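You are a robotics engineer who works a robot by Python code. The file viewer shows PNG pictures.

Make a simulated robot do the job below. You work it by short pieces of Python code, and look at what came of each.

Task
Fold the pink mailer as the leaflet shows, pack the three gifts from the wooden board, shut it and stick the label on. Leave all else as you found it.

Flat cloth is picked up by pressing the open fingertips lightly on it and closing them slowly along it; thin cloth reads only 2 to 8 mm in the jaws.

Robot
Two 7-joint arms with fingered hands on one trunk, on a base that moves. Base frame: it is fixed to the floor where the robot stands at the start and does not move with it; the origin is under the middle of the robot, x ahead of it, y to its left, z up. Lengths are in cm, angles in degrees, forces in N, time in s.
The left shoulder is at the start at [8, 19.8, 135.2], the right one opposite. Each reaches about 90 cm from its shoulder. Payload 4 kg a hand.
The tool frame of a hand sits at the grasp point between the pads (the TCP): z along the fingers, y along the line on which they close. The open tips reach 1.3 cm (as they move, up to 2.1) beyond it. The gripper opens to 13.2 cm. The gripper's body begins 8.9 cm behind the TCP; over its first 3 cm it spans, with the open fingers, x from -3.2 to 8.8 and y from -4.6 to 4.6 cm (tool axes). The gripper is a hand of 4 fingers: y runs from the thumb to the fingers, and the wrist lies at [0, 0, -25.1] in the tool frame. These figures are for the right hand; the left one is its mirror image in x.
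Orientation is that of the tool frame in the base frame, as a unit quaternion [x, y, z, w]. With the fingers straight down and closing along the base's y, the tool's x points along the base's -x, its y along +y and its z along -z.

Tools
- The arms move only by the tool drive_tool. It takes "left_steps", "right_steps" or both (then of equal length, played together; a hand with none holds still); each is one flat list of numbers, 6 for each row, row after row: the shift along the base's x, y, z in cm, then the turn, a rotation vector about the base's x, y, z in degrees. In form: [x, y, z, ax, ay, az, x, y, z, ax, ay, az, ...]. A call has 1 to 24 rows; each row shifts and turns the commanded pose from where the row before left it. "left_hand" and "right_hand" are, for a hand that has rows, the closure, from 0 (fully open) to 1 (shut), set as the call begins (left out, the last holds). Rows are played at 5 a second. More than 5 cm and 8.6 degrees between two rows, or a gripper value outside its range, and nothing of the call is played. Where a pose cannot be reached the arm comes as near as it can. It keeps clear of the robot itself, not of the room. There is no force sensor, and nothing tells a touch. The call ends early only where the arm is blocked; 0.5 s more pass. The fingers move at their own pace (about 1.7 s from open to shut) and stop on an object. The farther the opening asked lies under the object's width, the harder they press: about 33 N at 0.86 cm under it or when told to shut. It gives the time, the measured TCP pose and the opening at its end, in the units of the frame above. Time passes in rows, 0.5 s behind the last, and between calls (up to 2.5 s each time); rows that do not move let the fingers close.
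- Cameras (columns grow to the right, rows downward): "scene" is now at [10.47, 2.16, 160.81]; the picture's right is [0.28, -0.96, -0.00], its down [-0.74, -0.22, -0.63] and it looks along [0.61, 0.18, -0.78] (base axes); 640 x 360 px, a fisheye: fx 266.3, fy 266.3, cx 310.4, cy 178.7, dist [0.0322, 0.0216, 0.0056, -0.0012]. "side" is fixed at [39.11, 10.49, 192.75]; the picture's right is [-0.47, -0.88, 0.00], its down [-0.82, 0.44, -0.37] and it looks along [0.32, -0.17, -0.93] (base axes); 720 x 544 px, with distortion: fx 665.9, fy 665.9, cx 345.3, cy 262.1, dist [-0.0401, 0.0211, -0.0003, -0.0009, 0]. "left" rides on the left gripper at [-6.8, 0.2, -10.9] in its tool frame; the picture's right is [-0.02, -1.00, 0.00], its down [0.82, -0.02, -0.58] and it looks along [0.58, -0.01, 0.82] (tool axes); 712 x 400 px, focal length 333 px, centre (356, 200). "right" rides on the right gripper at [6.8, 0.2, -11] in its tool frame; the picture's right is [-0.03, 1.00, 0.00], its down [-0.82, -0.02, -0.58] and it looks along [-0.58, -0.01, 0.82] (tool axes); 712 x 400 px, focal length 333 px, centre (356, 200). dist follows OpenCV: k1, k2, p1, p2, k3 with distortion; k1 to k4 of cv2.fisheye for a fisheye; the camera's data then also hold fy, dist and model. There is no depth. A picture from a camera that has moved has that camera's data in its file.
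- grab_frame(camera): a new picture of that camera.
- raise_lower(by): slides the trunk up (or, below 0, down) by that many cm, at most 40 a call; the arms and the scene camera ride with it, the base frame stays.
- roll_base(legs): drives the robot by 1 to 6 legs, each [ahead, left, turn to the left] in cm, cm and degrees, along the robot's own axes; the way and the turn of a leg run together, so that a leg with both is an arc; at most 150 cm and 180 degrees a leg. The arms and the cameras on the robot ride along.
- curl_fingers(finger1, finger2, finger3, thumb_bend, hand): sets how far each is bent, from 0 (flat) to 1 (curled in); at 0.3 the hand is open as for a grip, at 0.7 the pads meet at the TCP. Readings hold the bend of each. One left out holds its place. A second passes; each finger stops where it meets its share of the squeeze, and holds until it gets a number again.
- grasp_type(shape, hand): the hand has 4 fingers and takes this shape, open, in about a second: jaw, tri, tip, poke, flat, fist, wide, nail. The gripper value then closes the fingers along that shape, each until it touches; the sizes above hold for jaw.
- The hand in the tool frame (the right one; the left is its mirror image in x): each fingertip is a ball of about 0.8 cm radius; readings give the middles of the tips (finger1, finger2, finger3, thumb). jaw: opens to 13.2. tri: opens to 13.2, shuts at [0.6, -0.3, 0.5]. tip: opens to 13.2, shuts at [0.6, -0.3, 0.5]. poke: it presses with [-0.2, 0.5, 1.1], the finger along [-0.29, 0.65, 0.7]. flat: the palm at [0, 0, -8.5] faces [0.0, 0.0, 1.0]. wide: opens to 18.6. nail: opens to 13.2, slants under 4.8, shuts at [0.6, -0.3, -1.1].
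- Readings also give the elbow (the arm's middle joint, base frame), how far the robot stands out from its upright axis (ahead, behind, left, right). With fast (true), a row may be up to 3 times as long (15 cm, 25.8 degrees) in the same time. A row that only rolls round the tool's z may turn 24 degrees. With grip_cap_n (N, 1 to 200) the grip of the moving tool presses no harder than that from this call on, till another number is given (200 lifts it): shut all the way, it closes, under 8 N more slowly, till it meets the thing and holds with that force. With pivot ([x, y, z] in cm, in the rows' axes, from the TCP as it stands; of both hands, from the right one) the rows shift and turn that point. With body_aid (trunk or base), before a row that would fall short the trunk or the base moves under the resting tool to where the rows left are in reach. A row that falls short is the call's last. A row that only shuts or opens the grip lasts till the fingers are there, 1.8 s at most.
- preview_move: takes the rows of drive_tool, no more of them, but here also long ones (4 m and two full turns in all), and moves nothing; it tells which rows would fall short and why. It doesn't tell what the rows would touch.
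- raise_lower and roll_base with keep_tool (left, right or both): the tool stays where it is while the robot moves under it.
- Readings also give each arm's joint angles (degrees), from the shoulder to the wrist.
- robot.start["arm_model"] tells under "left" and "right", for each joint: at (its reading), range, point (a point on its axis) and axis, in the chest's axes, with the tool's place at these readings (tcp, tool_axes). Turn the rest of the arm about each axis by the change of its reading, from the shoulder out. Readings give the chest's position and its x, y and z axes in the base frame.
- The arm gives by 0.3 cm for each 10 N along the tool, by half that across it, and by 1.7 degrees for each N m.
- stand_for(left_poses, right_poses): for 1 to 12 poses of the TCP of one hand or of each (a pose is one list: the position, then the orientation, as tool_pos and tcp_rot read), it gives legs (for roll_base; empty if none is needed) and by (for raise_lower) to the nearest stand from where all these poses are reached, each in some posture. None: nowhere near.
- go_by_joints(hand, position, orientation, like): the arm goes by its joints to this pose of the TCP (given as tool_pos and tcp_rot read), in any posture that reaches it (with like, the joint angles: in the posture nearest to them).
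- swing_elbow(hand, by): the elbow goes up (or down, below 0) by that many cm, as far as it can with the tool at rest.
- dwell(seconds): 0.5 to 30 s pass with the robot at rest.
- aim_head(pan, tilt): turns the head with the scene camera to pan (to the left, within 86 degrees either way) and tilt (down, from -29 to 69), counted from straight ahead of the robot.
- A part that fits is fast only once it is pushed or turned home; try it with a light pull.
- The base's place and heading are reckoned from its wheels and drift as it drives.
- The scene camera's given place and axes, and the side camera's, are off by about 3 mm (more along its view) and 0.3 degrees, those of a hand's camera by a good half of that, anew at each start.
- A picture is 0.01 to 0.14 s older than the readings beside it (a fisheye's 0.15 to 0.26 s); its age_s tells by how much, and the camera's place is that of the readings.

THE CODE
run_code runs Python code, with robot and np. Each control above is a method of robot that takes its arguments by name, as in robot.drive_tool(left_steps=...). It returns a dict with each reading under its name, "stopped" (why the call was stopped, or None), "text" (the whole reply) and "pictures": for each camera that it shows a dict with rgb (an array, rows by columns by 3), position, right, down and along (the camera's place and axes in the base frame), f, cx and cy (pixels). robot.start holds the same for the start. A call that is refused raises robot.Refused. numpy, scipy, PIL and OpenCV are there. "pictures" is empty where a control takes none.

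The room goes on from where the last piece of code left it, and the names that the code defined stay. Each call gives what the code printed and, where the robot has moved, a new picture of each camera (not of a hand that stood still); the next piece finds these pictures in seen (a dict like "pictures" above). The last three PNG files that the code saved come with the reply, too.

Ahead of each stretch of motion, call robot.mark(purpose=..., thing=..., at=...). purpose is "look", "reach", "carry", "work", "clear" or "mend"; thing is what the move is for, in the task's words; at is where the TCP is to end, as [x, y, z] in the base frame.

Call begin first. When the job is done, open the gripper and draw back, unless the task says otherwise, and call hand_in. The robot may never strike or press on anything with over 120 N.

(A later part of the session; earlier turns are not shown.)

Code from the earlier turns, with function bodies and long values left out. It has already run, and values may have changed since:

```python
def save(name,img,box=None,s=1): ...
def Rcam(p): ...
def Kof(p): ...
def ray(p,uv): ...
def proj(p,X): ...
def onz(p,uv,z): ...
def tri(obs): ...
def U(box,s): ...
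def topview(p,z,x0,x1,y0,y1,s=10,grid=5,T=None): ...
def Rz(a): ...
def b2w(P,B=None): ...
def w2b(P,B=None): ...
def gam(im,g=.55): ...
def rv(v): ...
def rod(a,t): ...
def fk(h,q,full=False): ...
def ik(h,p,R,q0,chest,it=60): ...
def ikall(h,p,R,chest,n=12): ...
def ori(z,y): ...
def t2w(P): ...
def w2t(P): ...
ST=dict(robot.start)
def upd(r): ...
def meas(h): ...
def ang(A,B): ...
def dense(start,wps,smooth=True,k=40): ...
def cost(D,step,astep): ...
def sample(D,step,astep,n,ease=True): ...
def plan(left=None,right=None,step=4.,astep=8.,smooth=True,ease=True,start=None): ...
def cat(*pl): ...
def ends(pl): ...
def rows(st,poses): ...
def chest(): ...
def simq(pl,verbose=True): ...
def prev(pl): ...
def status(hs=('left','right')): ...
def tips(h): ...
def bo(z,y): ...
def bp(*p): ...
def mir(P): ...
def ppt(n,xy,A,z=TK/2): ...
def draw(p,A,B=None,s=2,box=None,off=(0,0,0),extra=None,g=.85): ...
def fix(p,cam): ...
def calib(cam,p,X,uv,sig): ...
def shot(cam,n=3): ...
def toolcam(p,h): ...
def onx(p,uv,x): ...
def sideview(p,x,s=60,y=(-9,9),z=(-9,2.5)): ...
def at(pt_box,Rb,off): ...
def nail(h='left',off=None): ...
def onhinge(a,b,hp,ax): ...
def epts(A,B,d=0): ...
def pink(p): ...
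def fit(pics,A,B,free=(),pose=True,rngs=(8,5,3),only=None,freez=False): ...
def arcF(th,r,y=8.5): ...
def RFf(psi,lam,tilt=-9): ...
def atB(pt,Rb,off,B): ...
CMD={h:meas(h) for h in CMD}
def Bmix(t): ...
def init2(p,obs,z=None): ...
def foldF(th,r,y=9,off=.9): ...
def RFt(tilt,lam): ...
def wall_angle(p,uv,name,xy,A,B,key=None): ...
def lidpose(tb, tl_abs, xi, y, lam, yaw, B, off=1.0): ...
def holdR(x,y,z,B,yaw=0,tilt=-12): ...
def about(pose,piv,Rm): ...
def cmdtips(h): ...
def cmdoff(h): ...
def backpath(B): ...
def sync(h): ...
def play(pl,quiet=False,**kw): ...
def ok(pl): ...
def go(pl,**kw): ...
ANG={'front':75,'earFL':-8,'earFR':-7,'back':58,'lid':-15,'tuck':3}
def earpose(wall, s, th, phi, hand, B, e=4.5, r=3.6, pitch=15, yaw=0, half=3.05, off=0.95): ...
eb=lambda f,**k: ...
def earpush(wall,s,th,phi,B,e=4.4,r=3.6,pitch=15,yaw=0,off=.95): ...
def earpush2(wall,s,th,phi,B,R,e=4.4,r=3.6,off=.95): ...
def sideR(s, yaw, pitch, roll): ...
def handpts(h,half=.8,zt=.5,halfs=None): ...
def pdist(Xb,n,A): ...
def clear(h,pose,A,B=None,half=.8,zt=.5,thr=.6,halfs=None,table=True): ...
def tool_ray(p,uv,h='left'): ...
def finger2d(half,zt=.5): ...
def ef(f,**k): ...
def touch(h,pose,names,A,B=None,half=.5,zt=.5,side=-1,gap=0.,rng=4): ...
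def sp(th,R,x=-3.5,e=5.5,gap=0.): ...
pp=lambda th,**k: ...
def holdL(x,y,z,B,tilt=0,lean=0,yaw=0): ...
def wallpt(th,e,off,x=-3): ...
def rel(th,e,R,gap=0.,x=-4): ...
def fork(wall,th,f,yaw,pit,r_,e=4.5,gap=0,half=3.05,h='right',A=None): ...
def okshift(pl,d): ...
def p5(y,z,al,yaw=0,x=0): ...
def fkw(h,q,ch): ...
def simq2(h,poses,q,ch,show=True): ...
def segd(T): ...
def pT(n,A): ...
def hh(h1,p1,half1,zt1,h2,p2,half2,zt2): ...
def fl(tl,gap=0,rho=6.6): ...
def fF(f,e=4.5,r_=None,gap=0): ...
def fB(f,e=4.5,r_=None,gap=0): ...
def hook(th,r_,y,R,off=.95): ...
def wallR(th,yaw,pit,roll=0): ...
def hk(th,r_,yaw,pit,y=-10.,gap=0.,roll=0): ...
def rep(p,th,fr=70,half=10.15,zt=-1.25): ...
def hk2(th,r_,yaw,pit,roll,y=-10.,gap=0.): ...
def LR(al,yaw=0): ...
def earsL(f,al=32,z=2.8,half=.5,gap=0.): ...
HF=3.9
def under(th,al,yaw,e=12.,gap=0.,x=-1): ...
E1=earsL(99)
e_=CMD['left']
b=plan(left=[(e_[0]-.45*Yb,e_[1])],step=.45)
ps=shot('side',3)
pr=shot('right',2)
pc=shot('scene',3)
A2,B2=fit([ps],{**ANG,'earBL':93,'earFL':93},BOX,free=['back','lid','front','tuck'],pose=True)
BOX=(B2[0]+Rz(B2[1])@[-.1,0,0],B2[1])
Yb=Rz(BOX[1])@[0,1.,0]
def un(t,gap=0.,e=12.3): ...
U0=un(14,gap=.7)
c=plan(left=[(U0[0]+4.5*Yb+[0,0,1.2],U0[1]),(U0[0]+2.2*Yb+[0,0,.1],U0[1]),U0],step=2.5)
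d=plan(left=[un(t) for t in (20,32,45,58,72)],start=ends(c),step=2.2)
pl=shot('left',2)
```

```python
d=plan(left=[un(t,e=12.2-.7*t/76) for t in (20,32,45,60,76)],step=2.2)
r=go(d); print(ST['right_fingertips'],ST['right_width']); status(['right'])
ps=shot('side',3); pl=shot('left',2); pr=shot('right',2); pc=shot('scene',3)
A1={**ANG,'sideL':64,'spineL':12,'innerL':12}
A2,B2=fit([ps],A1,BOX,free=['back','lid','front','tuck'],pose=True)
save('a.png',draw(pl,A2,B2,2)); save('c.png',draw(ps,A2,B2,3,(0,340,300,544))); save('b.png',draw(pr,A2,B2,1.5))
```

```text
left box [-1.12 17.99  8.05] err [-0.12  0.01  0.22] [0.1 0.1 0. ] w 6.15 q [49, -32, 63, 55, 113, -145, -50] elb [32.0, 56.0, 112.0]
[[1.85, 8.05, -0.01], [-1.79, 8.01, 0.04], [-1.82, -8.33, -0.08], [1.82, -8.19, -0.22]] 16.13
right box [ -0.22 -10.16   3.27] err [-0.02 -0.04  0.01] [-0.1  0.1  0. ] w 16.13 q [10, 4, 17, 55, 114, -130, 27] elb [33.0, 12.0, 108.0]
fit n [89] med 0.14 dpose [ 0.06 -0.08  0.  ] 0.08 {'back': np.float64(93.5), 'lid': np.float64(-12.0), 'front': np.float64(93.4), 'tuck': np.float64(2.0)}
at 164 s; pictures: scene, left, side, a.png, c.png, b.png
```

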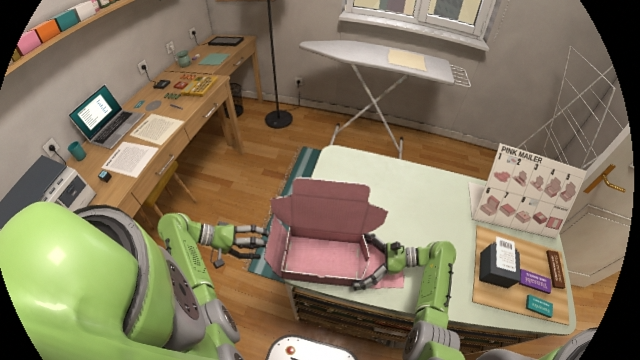

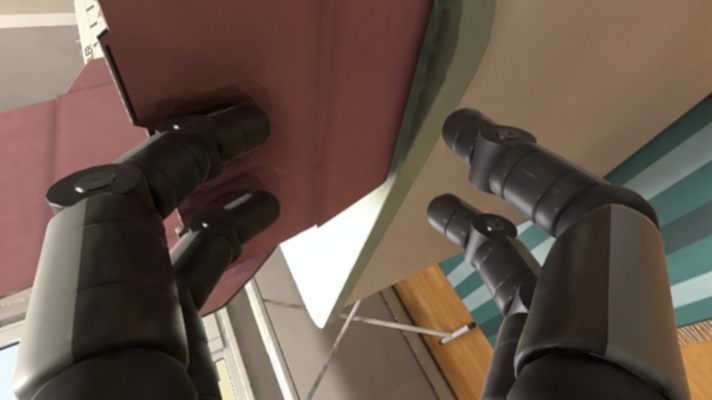

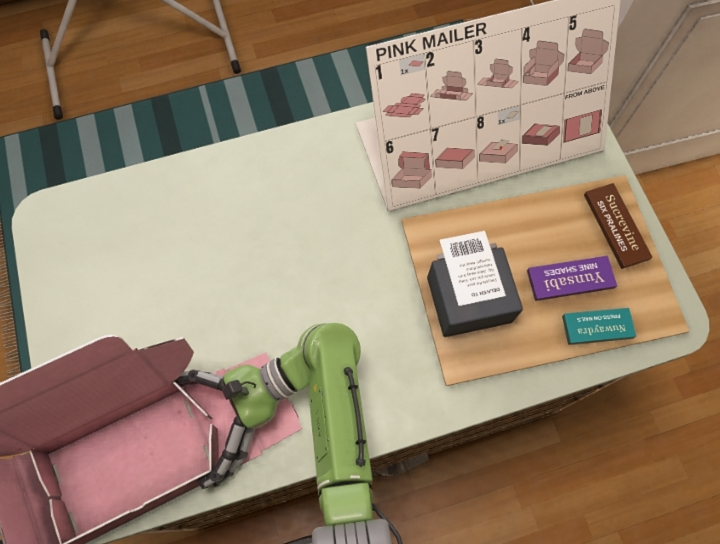

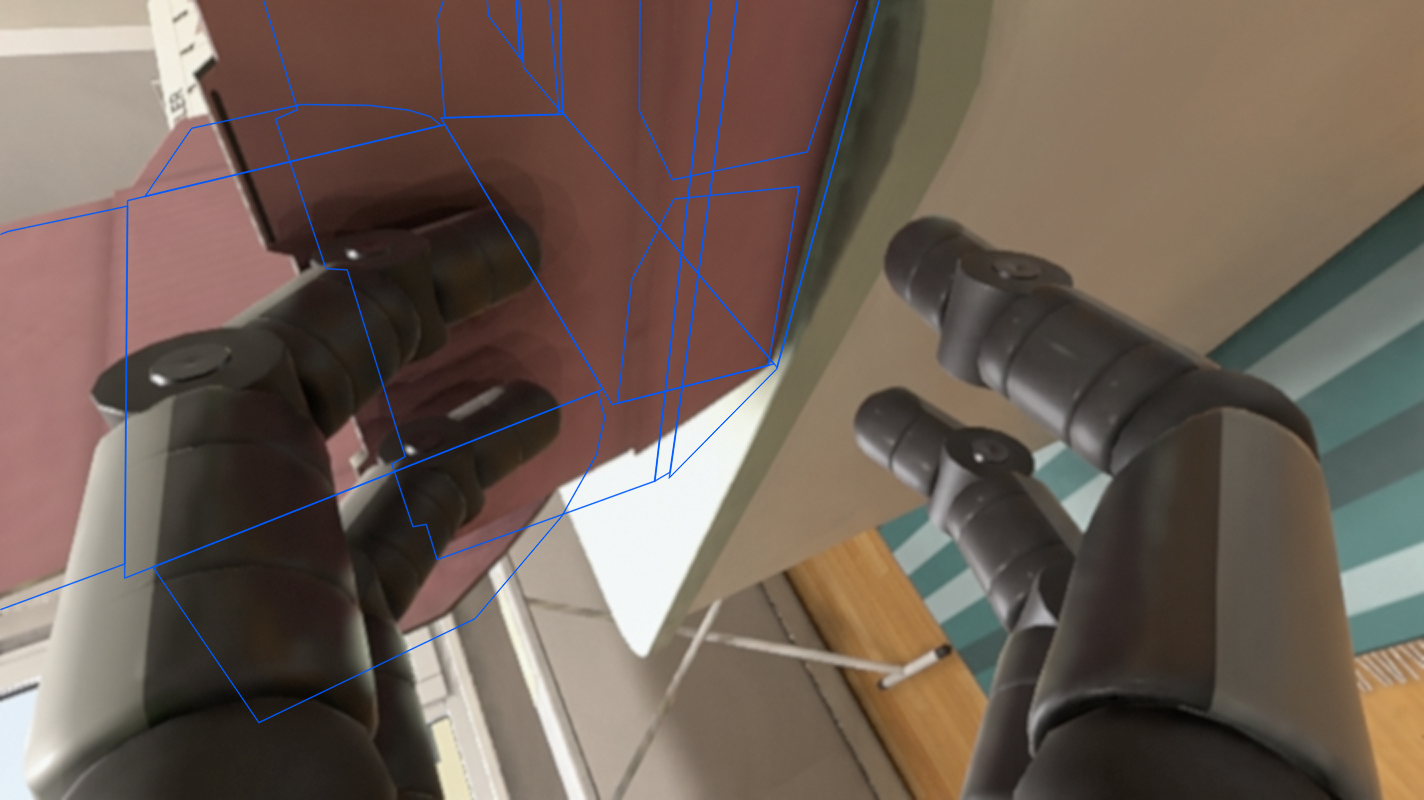

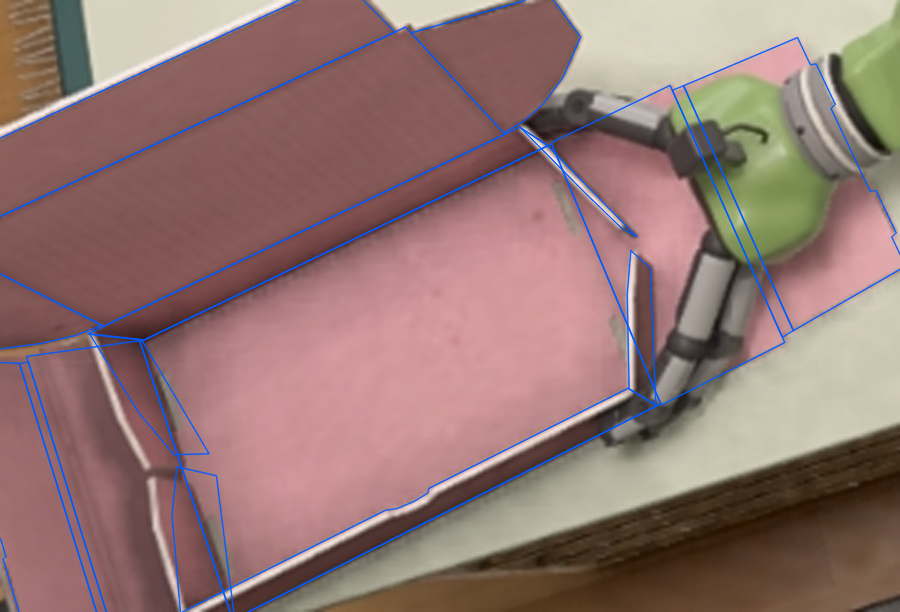

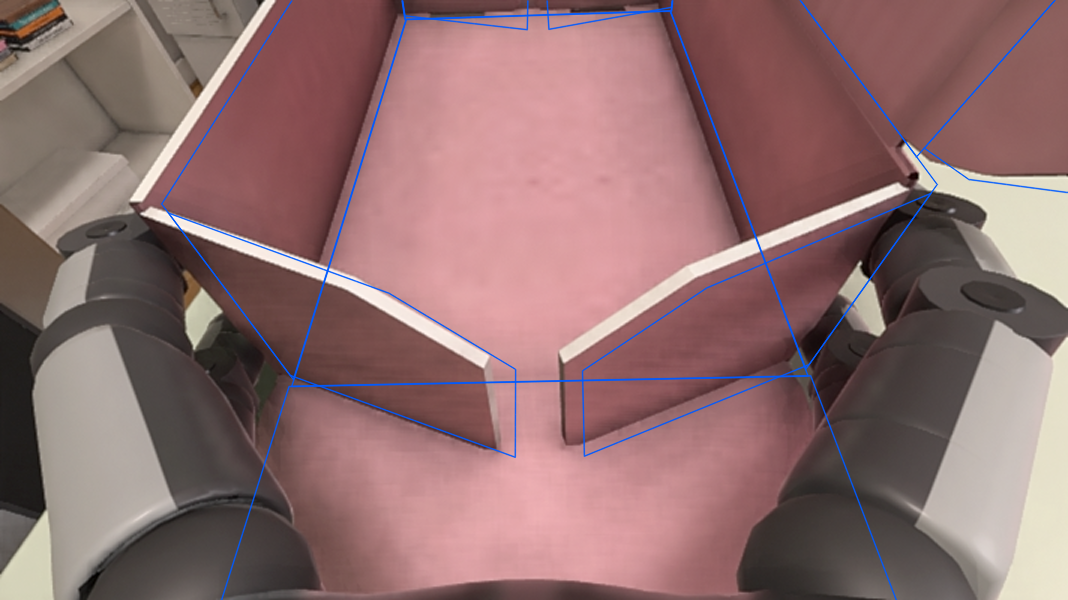

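```python
BOX=(B2[0]+Rz(B2[1])@[-.2,0,0],B2[1]); Yb=Rz(BOX[1])@[0,1.,0]; Xb_=Rz(BOX[1])@[1.,0,0]
print(wall_angle(pl,(318.3,226.3),'sideL',[7.6,18.6],ANG,BOX))
ts=wall_angle(pl,(318.3,226.3),'sideL',[7.6,18.6],ANG,BOX)[0]
print(wall_angle(pl,(181,235),'innerL',[6.9,25.9],{**ANG,'sideL':ts},BOX))
ANG.update(earBL=89,earFL=89,sideL=ts,back=90,front=90)
def rollpose(phi,half,s=1,s_c=4.5,ths=90,x=0.,B=None,yaw=0,zL=None,gapL=0.,h=None):
    # both tips touch: U on the inner wall (s_c from the spine), L on the outer wall
    B=B or BOX; n='L' if s>0 else 'R'; A={'side'+n:ths,'spine'+n:phi/2,'inner'+n:phi/2}
    U=ppt('inner'+n,[x,s*(19.25+s_c)],A,-.9)[0]; best=None
    for e in np.arange(1,7.2,.02):
        L=ppt('side'+n,[x,s*(11.62+e)],A,-.9-gapL)[0]; d=np.linalg.norm(U-L)
        if zL is not None: err=abs(e-zL)
        else: err=abs(d-2*half)
        if best is None or err<best[0]: best=(err,e,L,d)
    _,e,L,d=best; yv=(U-L)/d; al=np.degrees(np.arctan2(yv[2],-s*yv[1]))
    R=rv([0,0,s*yaw])@rv([-s*al,0,0])@ori([0,0,-1],[0,-s,0])
    return atB((U+L)/2,R,[0,0,.5],B),al,e,d/2,A
for phi,sc in ((30,3.6),(50,4),(70,4.3),(90,4.5),(105,4.8)):
    p,al,e,hf,A=rollpose(phi,HF,s_c=sc); print(phi,w2b(p[0]).round(1),round(al),round(e,1),round(hf,2),clear('left',p,{**ANG,**A},half=hf,thr=.5))
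for phi,sc,zL in ((90,4.3,4.8),(110,4.2,4.8),(130,4,4.6),(150,3.8,4.2),(165,3.6,3.8),(180,3.5,3.5)):
    p,al,e,hf,A=rollpose(phi,HF,s_c=sc,zL=zL); print(phi,w2b(p[0]).round(1),round(al),round(e,1),round(hf,2),clear('left',p,{**ANG,**A},half=hf,thr=.5))
```

```text
(np.float64(75.0), np.float64(1.9))
(np.float64(29.5), np.float64(18.1))
30 [ 0.  12.1  7.7] 74 3.7 3.9 {'earFL': ('thT', 0.2), 'earBL': ('f3T', 0.2), 'sideL': ('f3T', 0.1), 'innerL': ('f1T', 0.1)}
50 [-0.  11.2  7.8] 62 4.0 3.9 {'earFL': ('thT', 0.2), 'earBL': ('f3T', 0.2), 'sideL': ('thT', 0.1), 'innerL': ('f1T', 0.1)}
70 [ 0.  10.5  7.4] 49 4.0 3.9 {'earFL': ('thT', 0.2), 'earBL': ('f3T', 0.2), 'sideL': ('f3T', 0.1), 'innerL': ('f1T', 0.1)}
90 [-0.  10.   6.4] 40 3.4 3.9 {'earFL': ('thT', 0.2), 'earBL': ('f3T', 0.2), 'sideL': ('thT', 0.1), 'innerL': ('f1T', 0.1)}
105 [-0.   9.7  5.4] 35 2.7 3.9 {'earFL': ('thT', 0.2), 'earBL': ('f3T', 0.2), 'sideL': ('f3T', 0.1), 'innerL': ('f1T', 0.1)}
90 [-0.  10.   7.1] 32 4.8 3.41 {'earFL': ('thT', 0.2), 'earBL': ('f3T', 0.2), 'sideL': ('thT', 0.1), 'innerL': ('f1T', 0.1)}
110 [0.  9.9 6.4] 19 4.8 3.09 {'earFL': ('thT', 0.2), 'earBL': ('f3T', 0.2), 'sideL': ('thT', 0.1), 'innerL': ('f1T', 0.1)}
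130 [-0.  10.1  5.6] 9 4.6 2.68 {'earFL': ('thT', 0.2), 'earBL': ('f3T', 0.2), 'sideL': ('f3T', 0.1), 'innerL': ('f1T', 0.1)}
150 [ 0.  10.4  4.9] 2 4.2 2.2 {'earFL': ('thT', 0.2), 'earBL': ('f3T', 0.2), 'sideL': ('thT', 0.1), 'innerL': ('f2T', 0.1)}
165 [-0.  10.9  4.4] 1 3.8 1.77 {'earFL': ('thT', 0.2), 'earBL': ('f3T', 0.2), 'sideL': ('thT', 0.1), 'innerL': ('f2T', 0.1)}
180 [-0.  11.3  4.1] 0 3.5 1.33 {'earFL': ('thT', 0.2), 'earBL': ('f3T', 0.2), 'sideL': ('f3T', 0.1), 'innerL': ('f2T', 0.1)}
at 164 s; pictures: none, as the robot has not moved
```

```python
RP=lambda phi,sc,g,**k: rollpose(phi,HF,s_c=sc,gapL=g,**k)[0]
d=plan(left=[RP(25,4.2,.5,ths=84,yaw=6),RP(50,4.1,.35,yaw=2),RP(72,4.3,.3)],step=1.5,astep=5)
print(np.array([w2b(p) for p,R in d['left']]).round(1).tolist()); simq(d)
d['right']=[CMD['right']]*len(d['left'])
robot.mark(purpose='work',thing='left side wall and inner wall of the pink mailer',at=d['left'][-1][0].tolist())
r=go(d,right_hand=.11); print(ST['right_fingertips'],ST['right_width'])
ps=shot('side',3); pl=shot('left',2); pr=shot('right',2)
A1={**ANG,'sideL':90,'spineL':36,'innerL':36}
A2,B2=fit([ps],A1,BOX,free=['back','lid','front','tuck'],pose=True)
save('a.png',draw(pl,A2,B2,2)); save('c.png',draw(ps,A2,B2,3,(0,340,300,544))); save('b.png',draw(pr,A2,B2,1.5))
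```

```text
[[-0.7, 17.4, 7.9], [-0.5, 16.0, 8.1], [-0.2, 14.7, 8.2], [-0.1, 13.7, 8.3], [-0.0, 12.9, 8.3], [-0.0, 12.4, 8.3], [-0.0, 12.0, 8.2], [-0.0, 11.6, 8.1], [-0.0, 11.3, 8.0], [-0.0, 10.9, 7.8], [-0.0, 10.7, 7.6], [0.0, 10.5, 7.5]]
left n 12 ikerr 0.01 end [  28.  -34.   63.   66.   95. -135.  -50.] min [  28.  -34.   57.   42.   95. -147.  -54.] max [  48.  -24.   63.   66.  126. -135.  -50.]
left box [ 0.16 10.42  7.56] err [ 0.16 -0.13  0.11] [-0.2  0.   0.2] w 6.21 q [28, -34, 63, 66, 95, -135, -50] elb [32.0, 55.0, 112.0]
right box [  0.   -10.04   3.26] err [ 0.08 -0.    0.  ] [0.  0.2 0. ] w 16.46 q [10, 4, 17, 55, 114, -130, 27] elb [33.0, 12.0, 108.0]
[[1.81, 8.18, -0.19], [-1.8, 8.21, -0.05], [-1.82, -8.64, -0.35], [1.83, -8.5, -0.33]] 16.46
fit n [95] med 0.2 dpose [-0.22 -0.41  0.  ] 1.12 {'back': np.float64(89.8), 'lid': np.float64(-9.7), 'front': np.float64(93.6), 'tuck': np.float64(1.0)}
at 167 s; pictures: scene, right, left, side, a.png, c.png, b.png
```

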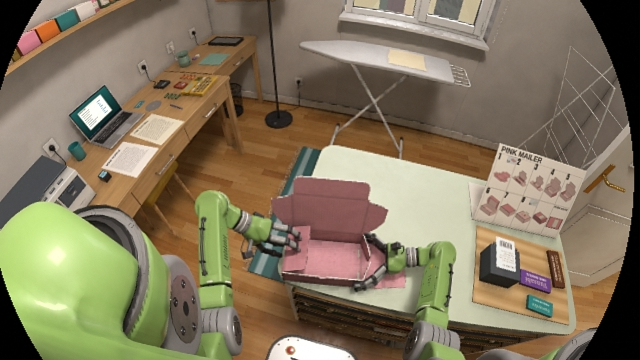

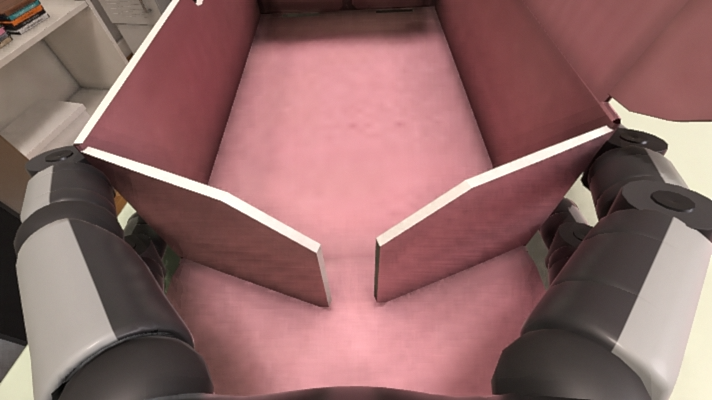

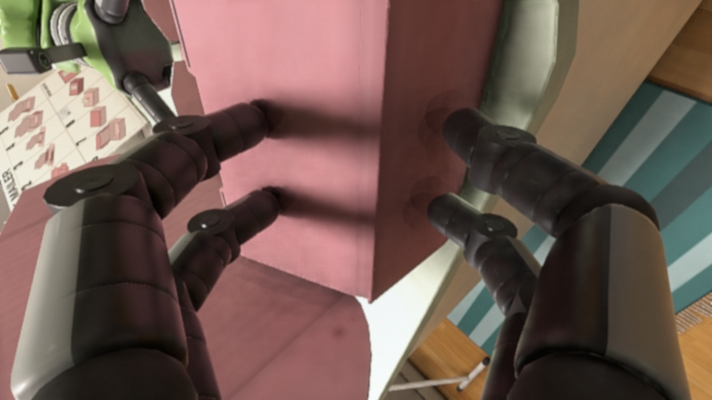

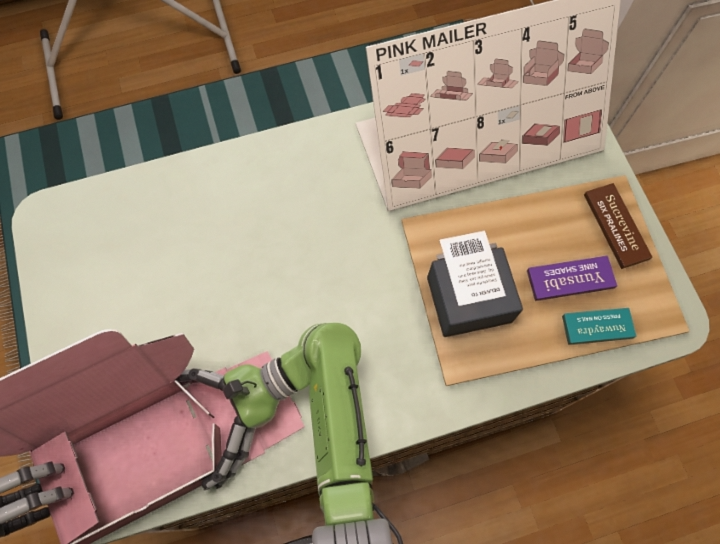

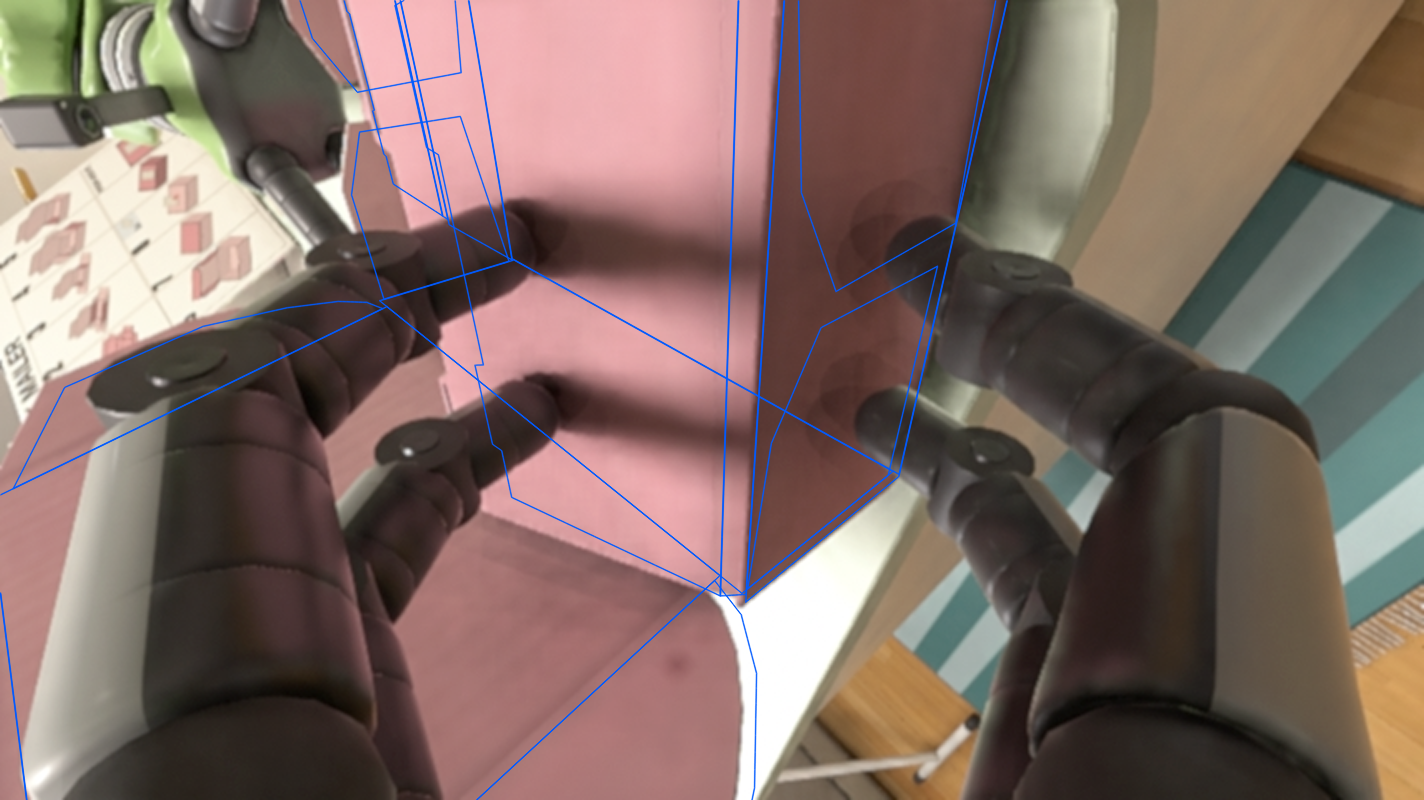

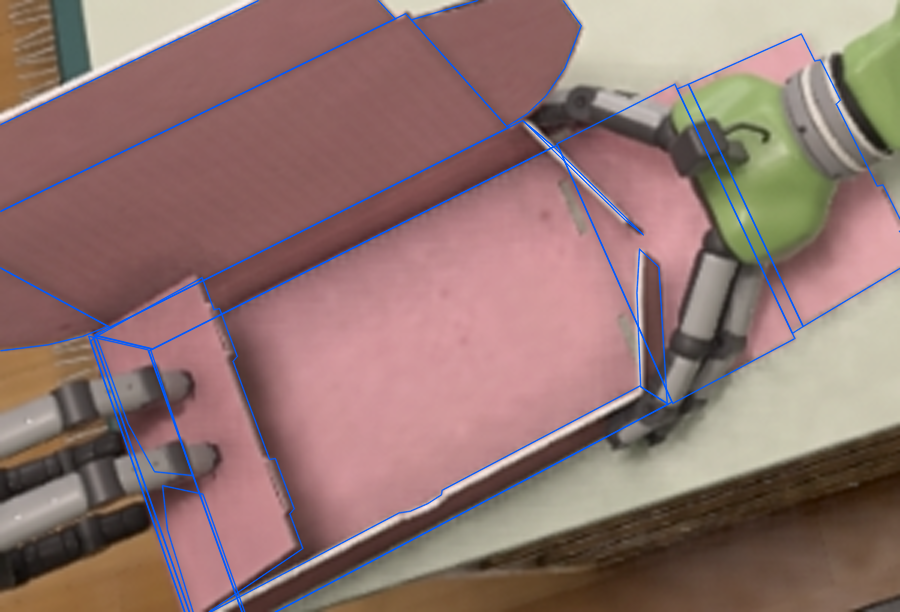

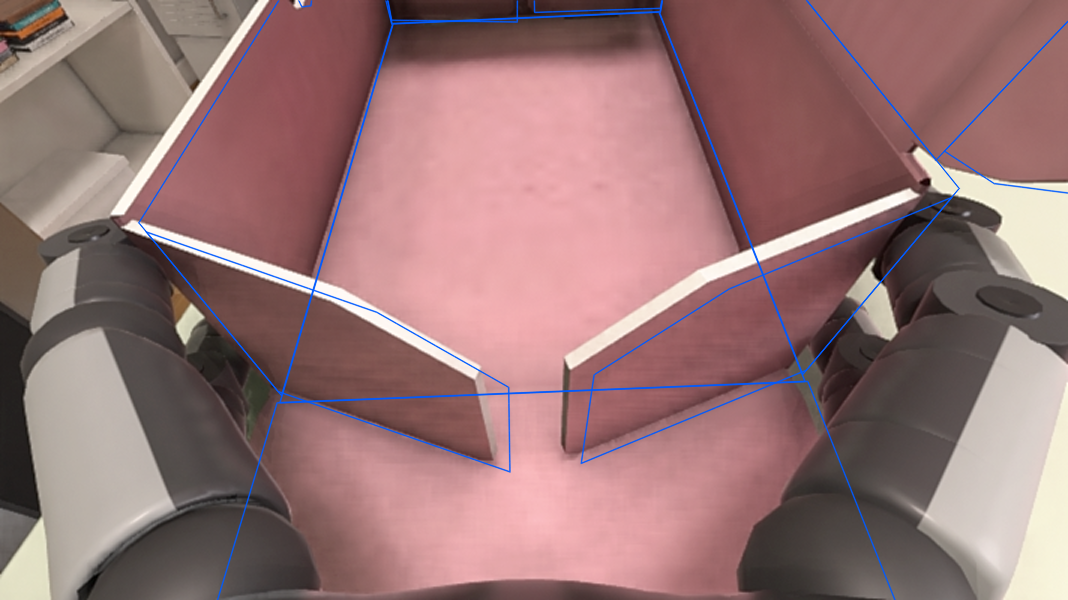

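```python
BOX=(B2[0]+Rz(B2[1])@[-.1,0,0],B2[1]); Yb=Rz(BOX[1])@[0,1.,0]; Xb_=Rz(BOX[1])@[1.,0,0]
d=plan(left=[RP(92,4.7,.15),RP(108,5.1,.1)],step=.8,astep=3.5)
print(np.array([w2b(p) for p,R in d['left']]).round(1).tolist(),[rollpose(108,HF,s_c=5.1,gapL=.1)[1:4]]); simq(d)
d['right']=[CMD['right']]*len(d['left'])
r=go(d,right_hand=.088); print(ST['right_fingertips'],ST['right_width'],ST['left_fingertips'])
ps=shot('side',3); pl=shot('left',2); pr=shot('right',2)
A1={**ANG,'sideL':90,'spineL':80,'innerL':22}
A2,B2=fit([ps],A1,BOX,free=['back','lid','front','tuck'],pose=True)
save('a.png',draw(pl,A2,B2,2)); save('c.png',draw(ps,A2,B2,3,(0,340,300,544))); save('b.png',draw(pr,A2,B2,1.5))
```

```text
[[0.4, 10.7, 7.4], [0.2, 10.4, 7.1], [0.0, 10.0, 6.8], [-0.0, 9.8, 6.3], [-0.0, 9.6, 5.7], [-0.0, 9.6, 5.4]] [(np.float64(29.488557160701735), np.float64(2.9000000000000017), np.float64(3.897544324026962))]
left n 6 ikerr 0.02 end [  15.  -38.   61.   76.   74. -125.  -46.] min [  15.  -38.   61.   67.   74. -134.  -49.] max [  26.  -35.   63.   76.   93. -125.  -46.]
left box [0.05 9.5  5.47] err [ 0.05 -0.07  0.12] [-0.1  0.3 -0.1] w 6.2 q [16, -38, 61, 77, 75, -127, -45] elb [30.0, 55.0, 112.0]
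right box [ 0.03 -9.69  3.22] err [-0.02 -0.06 -0.04] [0. 0. 0.] w 16.85 q [10, 4, 17, 56, 115, -130, 28] elb [33.0, 12.0, 108.0]
[[1.77, 8.51, -0.2], [-1.79, 8.42, -0.31], [-1.79, -8.83, -0.41], [1.83, -8.57, -0.51]] 16.85 [[-1.79, 3.89, 0.48], [1.76, 3.91, 0.52], [1.81, -3.9, 0.52], [-1.88, -3.93, 0.49]]
fit n [92] med 0.16 dpose [ 0.08 -0.01  0.  ] -0.07 {'back': np.float64(88.5), 'lid': np.float64(-10.4), 'front': np.float64(92.9), 'tuck': np.float64(1.2)}
at 169 s; pictures: scene, right, left, side, a.png, c.png, b.png
```

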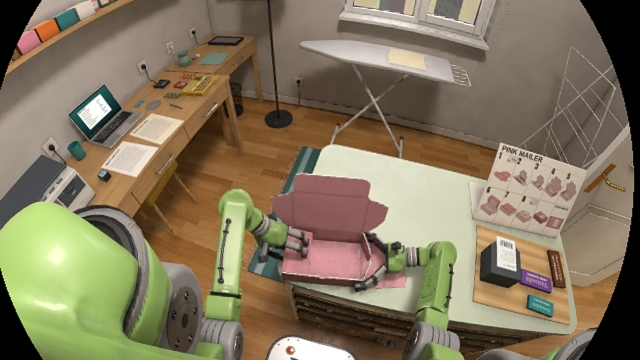

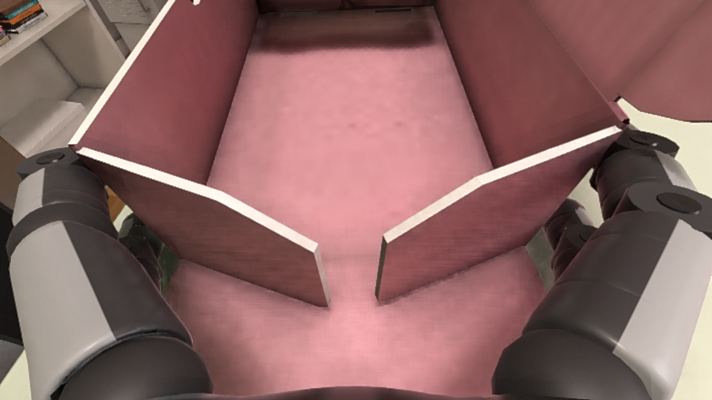

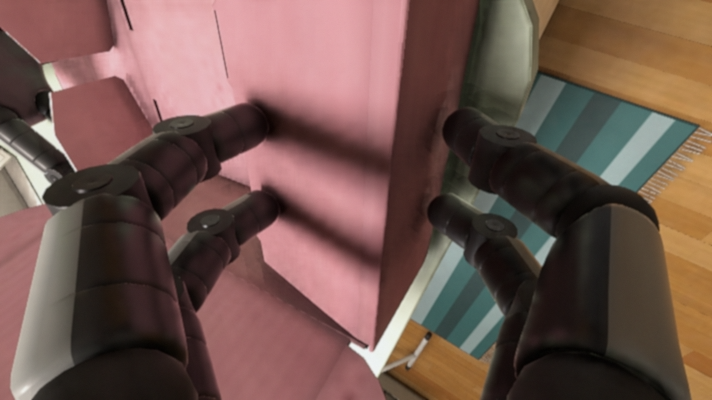

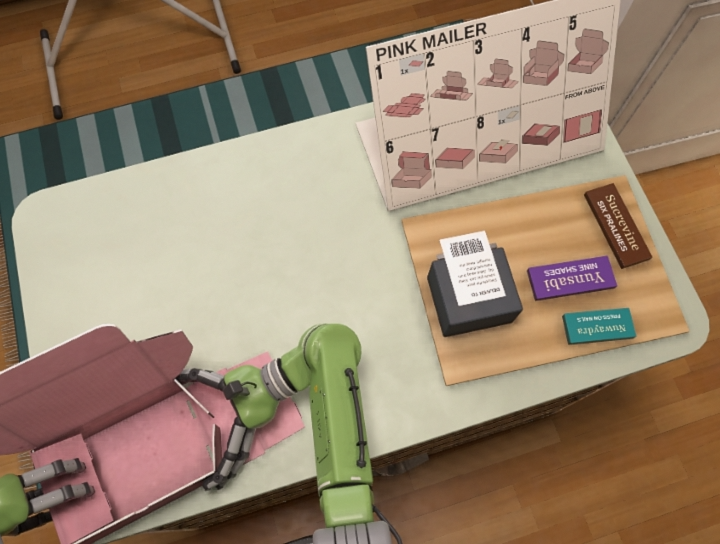

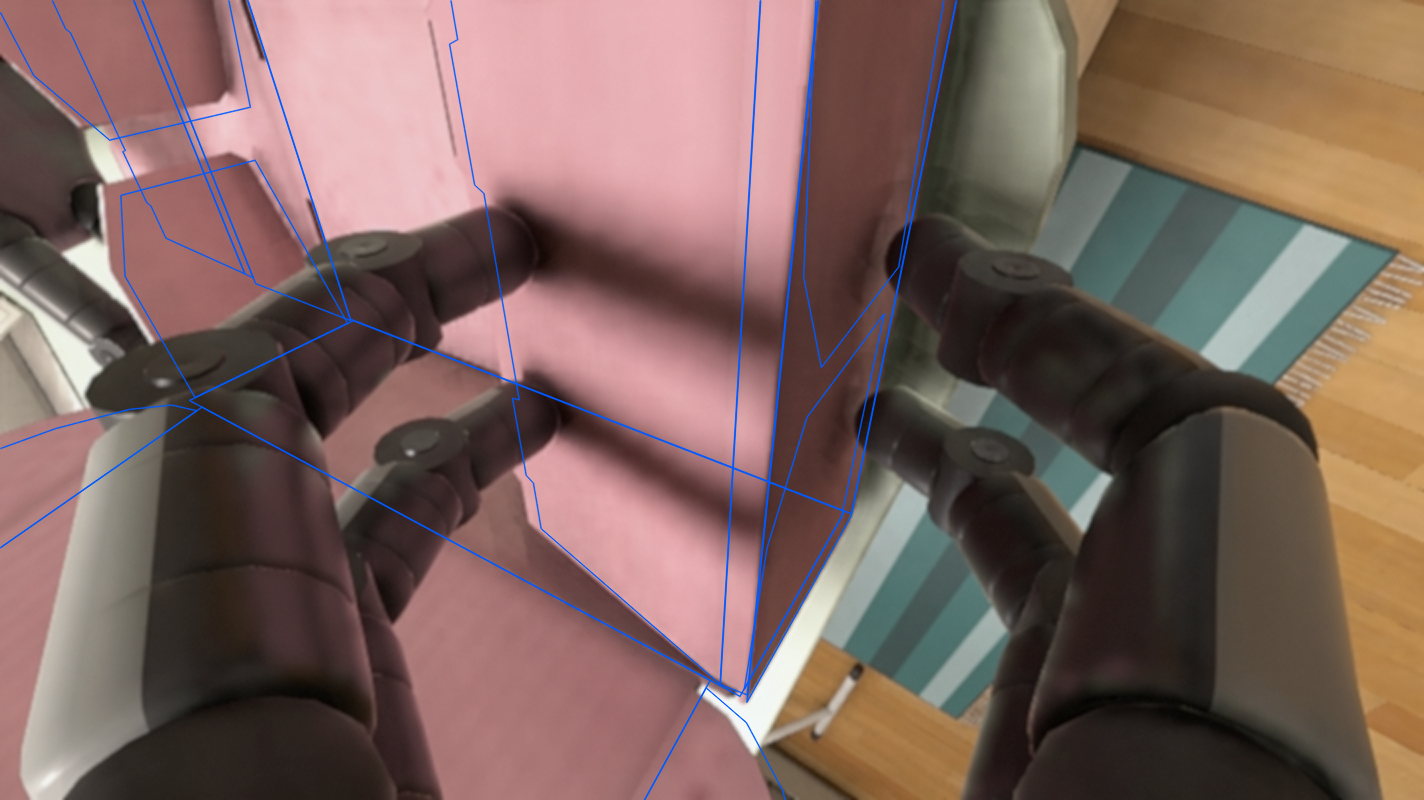

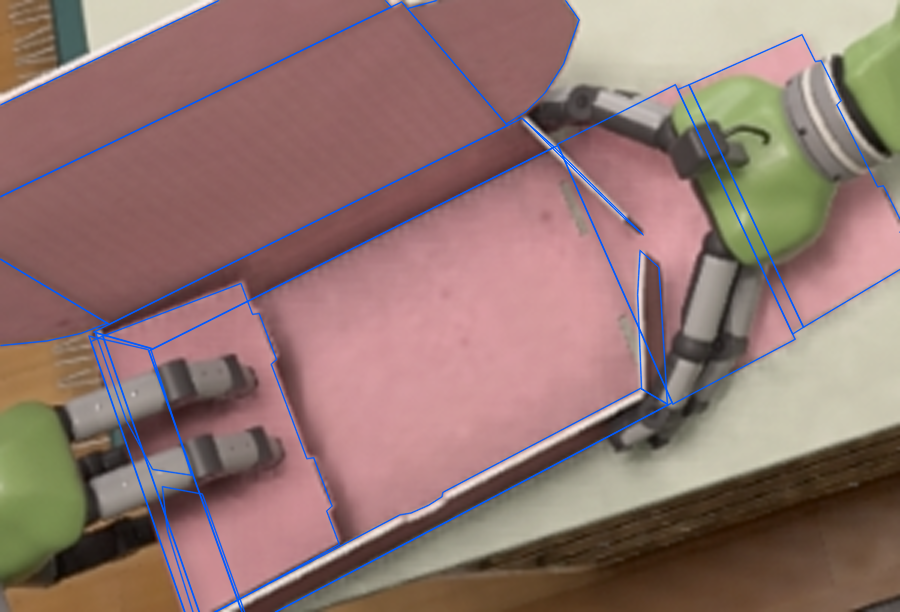

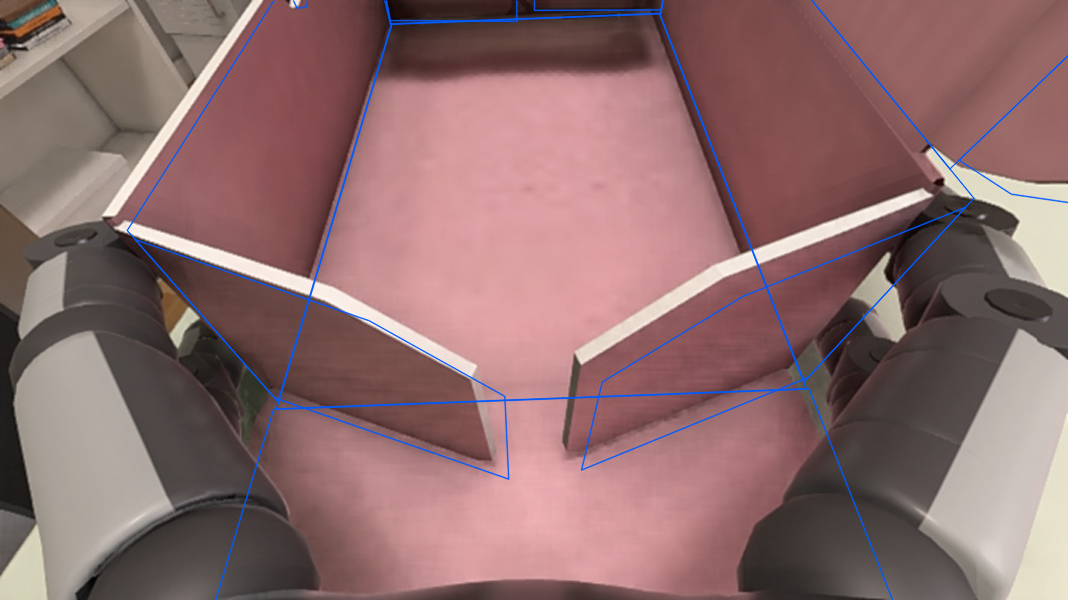

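```python
P1=rollpose(130,HF,s_c=4.2,zL=3.6,gapL=.15); P2=rollpose(155,HF,s_c=3.9,zL=3.6,gapL=.1)
print([ (w2b(P[0][0]).round(2),round(P[1]),round(P[3],2)) for P in(P1,P2)])
d=plan(left=[P1[0],P2[0]],step=.8,astep=7,ease=False); simq(d); print(len(d['left']))
cl=1-(2*P2[3]-1.6)/13.2; print(cl)
d['left']+= [d['left'][-1]]*2
r=go(d,left_hand=float(cl),grip_cap_n=7); print(ST['right_fingertips'],ST['right_width'],ST['left_fingertips'])
ps=shot('side',3); pl=shot('left',2); pr=shot('right',2)
A1={**ANG,'sideL':90,'spineL':88,'innerL':62}
A2,B2=fit([ps],A1,BOX,free=['back','lid','front','tuck'],pose=True)
save('a.png',draw(pl,A2,B2,2)); save('c.png',draw(ps,A2,B2,3,(0,340,300,544))); save('b.png',draw(pr,A2,B2,1.5))
```

```text
[(array([ 0.  , 10.12,  5.04]), 17, np.float64(2.93)), (array([-0.  , 10.62,  4.4 ]), 5, np.float64(2.15))]
left n 4 ikerr 0.00 end [  -1.  -37.   62.   79.   51. -128.  -31.] min [  -1.  -38.   61.   79.   51. -128.  -42.] max [  11.  -37.   62.   79.   69. -126.  -31.]
4
0.7948075894434299
left box [ 0.07 10.53  4.44] err [ 0.07 -0.09  0.04] [-0.1  0.1 -0.1] w 3.65 q [-1, -37, 62, 78, 51, -128, -31] elb [31.0, 54.0, 112.0]
[[1.79, 8.39, -0.22], [-1.79, 8.42, -0.31], [-1.88, -8.72, -0.42], [1.83, -8.7, -0.38]] 16.62 [[-1.84, 2.71, 0.44], [1.88, 2.7, 0.39], [1.8, -2.05, 0.44], [-1.88, -2.12, 0.39]]
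fit n [92] med 0.14 dpose [0.08 0.1  0.  ] -0.11 {'back': np.float64(89.0), 'lid': np.float64(-11.3), 'front': np.float64(92.6), 'tuck': np.float64(1.9)}
at 171 s; pictures: scene, left, side, a.png, c.png, b.png
```

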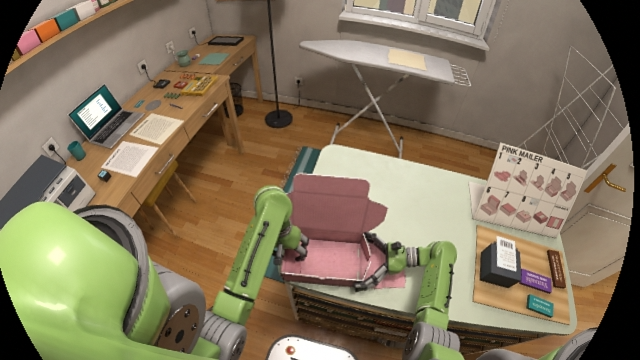

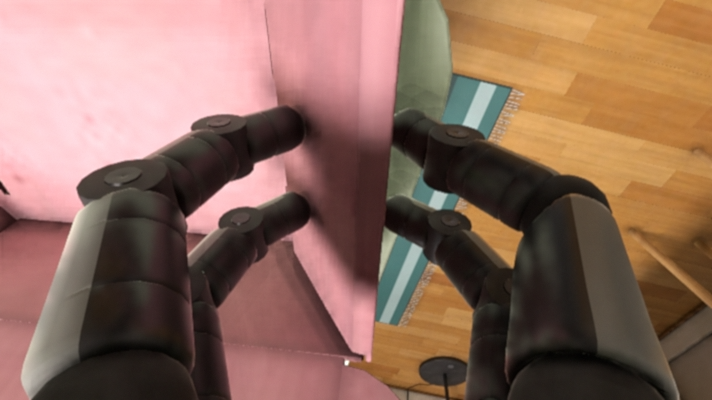

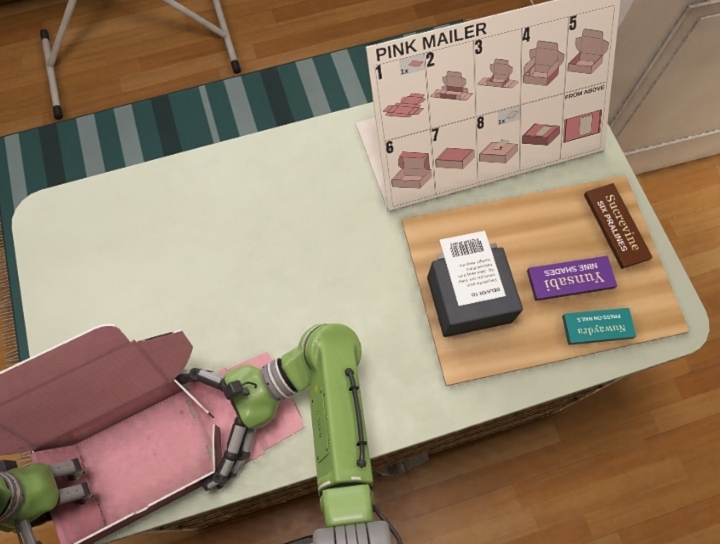

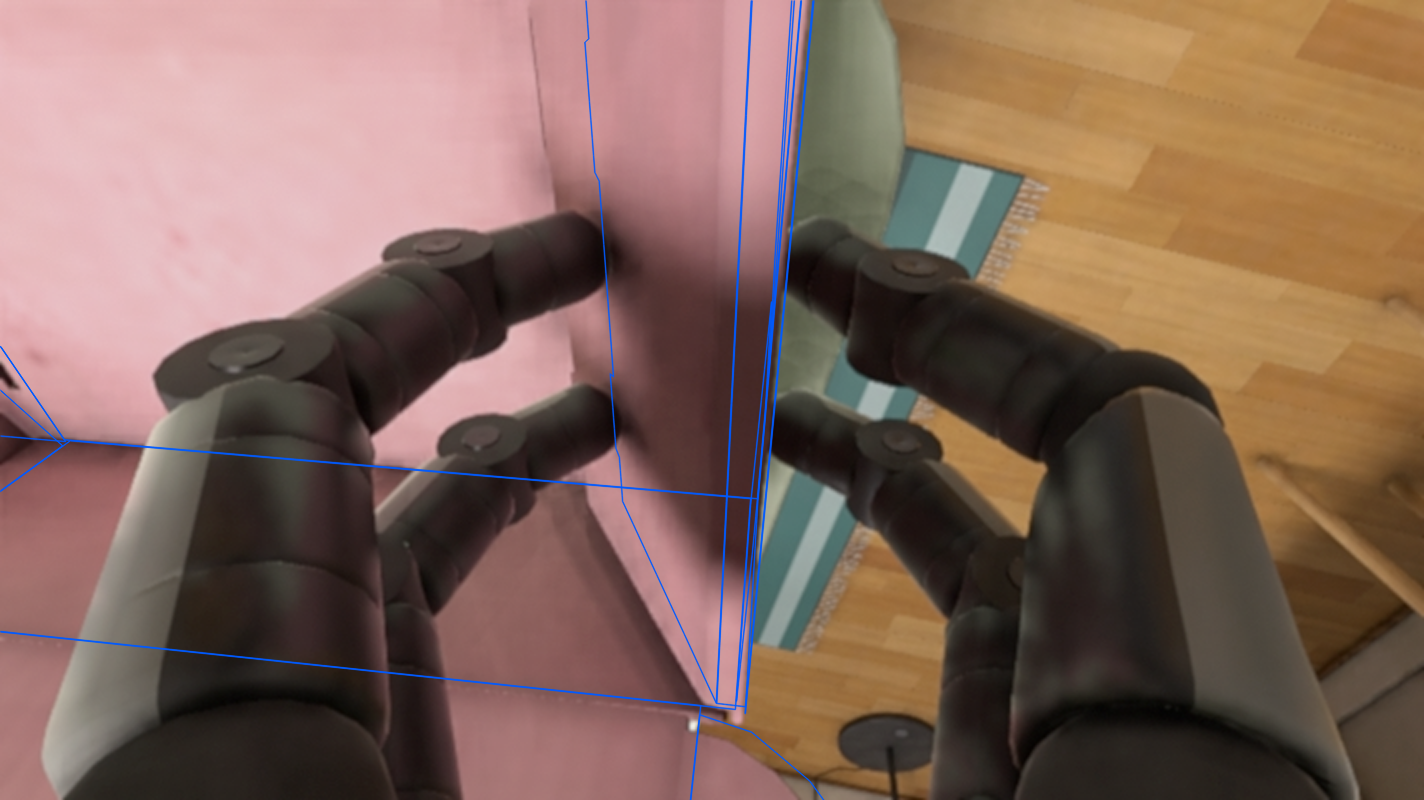

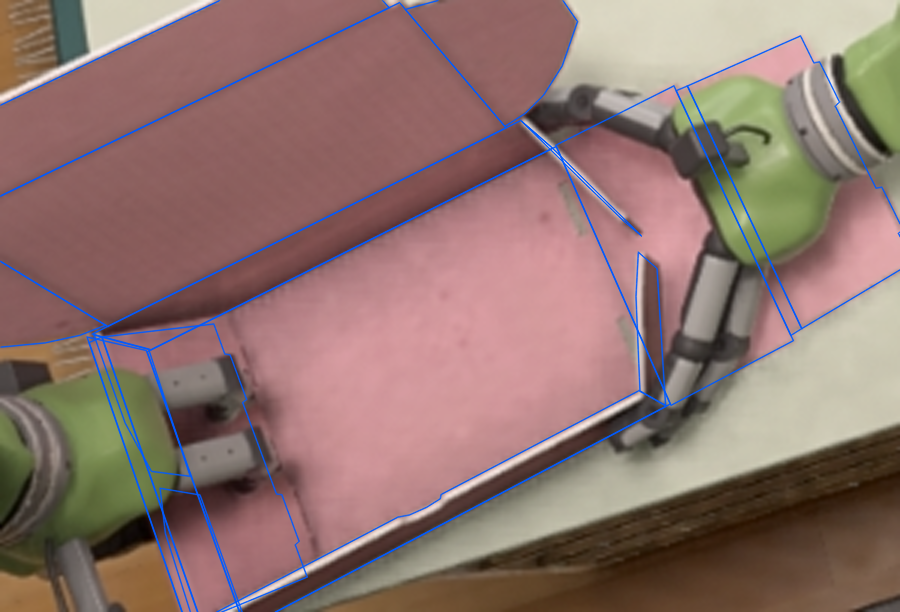

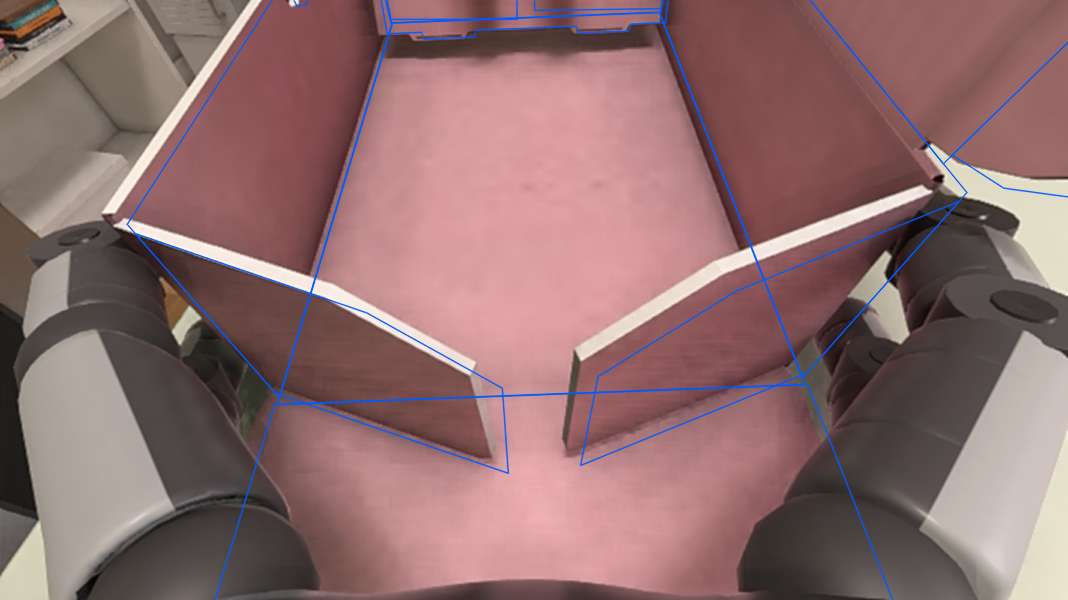

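```python
BOX=(B2[0]+Rz(B2[1])@[-.15,-.05,0],B2[1]); Yb=Rz(BOX[1])@[0,1.,0]; Xb_=Rz(BOX[1])@[1.,0,0]
PF=at([0,11.3,3.7],LR(0),[0,0,0]); d=plan(left=[PF],step=.5,astep=3,ease=False); d['left']+=[PF]*4
r=go(d,left_hand=1.,grip_cap_n=16); print(ST['right_fingertips'],ST['right_width'],ST['left_fingertips']); print(r['text'][-400:])
ps=shot('side',3); pl=shot('left',2); pr=shot('right',2)
A1={**ANG,'sideL':90,'spineL':90,'innerL':90}
A2,B2=fit([ps],A1,BOX,free=['back','lid','front','tuck'],pose=True)
save('a.png',draw(pl,A2,B2,2)); save('c.png',gam(ps['rgb'],.7),(0,420,150,544),6); save('b.png',gam(pr['rgb'],.6),(236,0,476,70),6)
```

```text
left box [ 0.   10.8   4.12] err [ 0.   -0.5   0.42] [-0.6 -0.2  0.2] w 2.38 q [-4, -37, 62, 78, 47, -129, -29] elb [31.0, 54.0, 112.0]
[[1.77, 8.52, -0.27], [-1.79, 8.42, -0.31], [-1.88, -8.72, -0.42], [1.83, -8.7, -0.38]] 16.68 [[-1.85, 1.8, 0.18], [1.76, 1.8, 0.3], [1.82, -1.21, 0.33], [-1.87, -1.3, 0.31]]
 114.6, -130.4, 27.8]
right_elbow: [33.26, 11.9, 107.36]
left joints allow a turn about the tool's z of: [150.0, -210.0]
trunk travel left (down, up): [-79.7, 4.3]
robot x, y, heading: [18.71, 36.4, -10.1]
stands out: [52.7, 27.5, 27.5, 32.6]
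chest position: [19.15, 36.25, 138.8]
chest axes: [[0.9844, -0.1762, -0.0012], [0.1762, 0.9844, 0.0007], [0.0011, -0.0009, 1.0]]
head pan, tilt: [16.3, 50.8]
fit n [86] med 0.15 dpose [ 0.1  -0.06  0.  ] -0.05 {'back': np.float64(88.7), 'lid': np.float64(-10.8), 'front': np.float64(92.5), 'tuck': np.float64(1.4)}
at 173 s; pictures: scene, left, side, a.png, c.png, b.png
```

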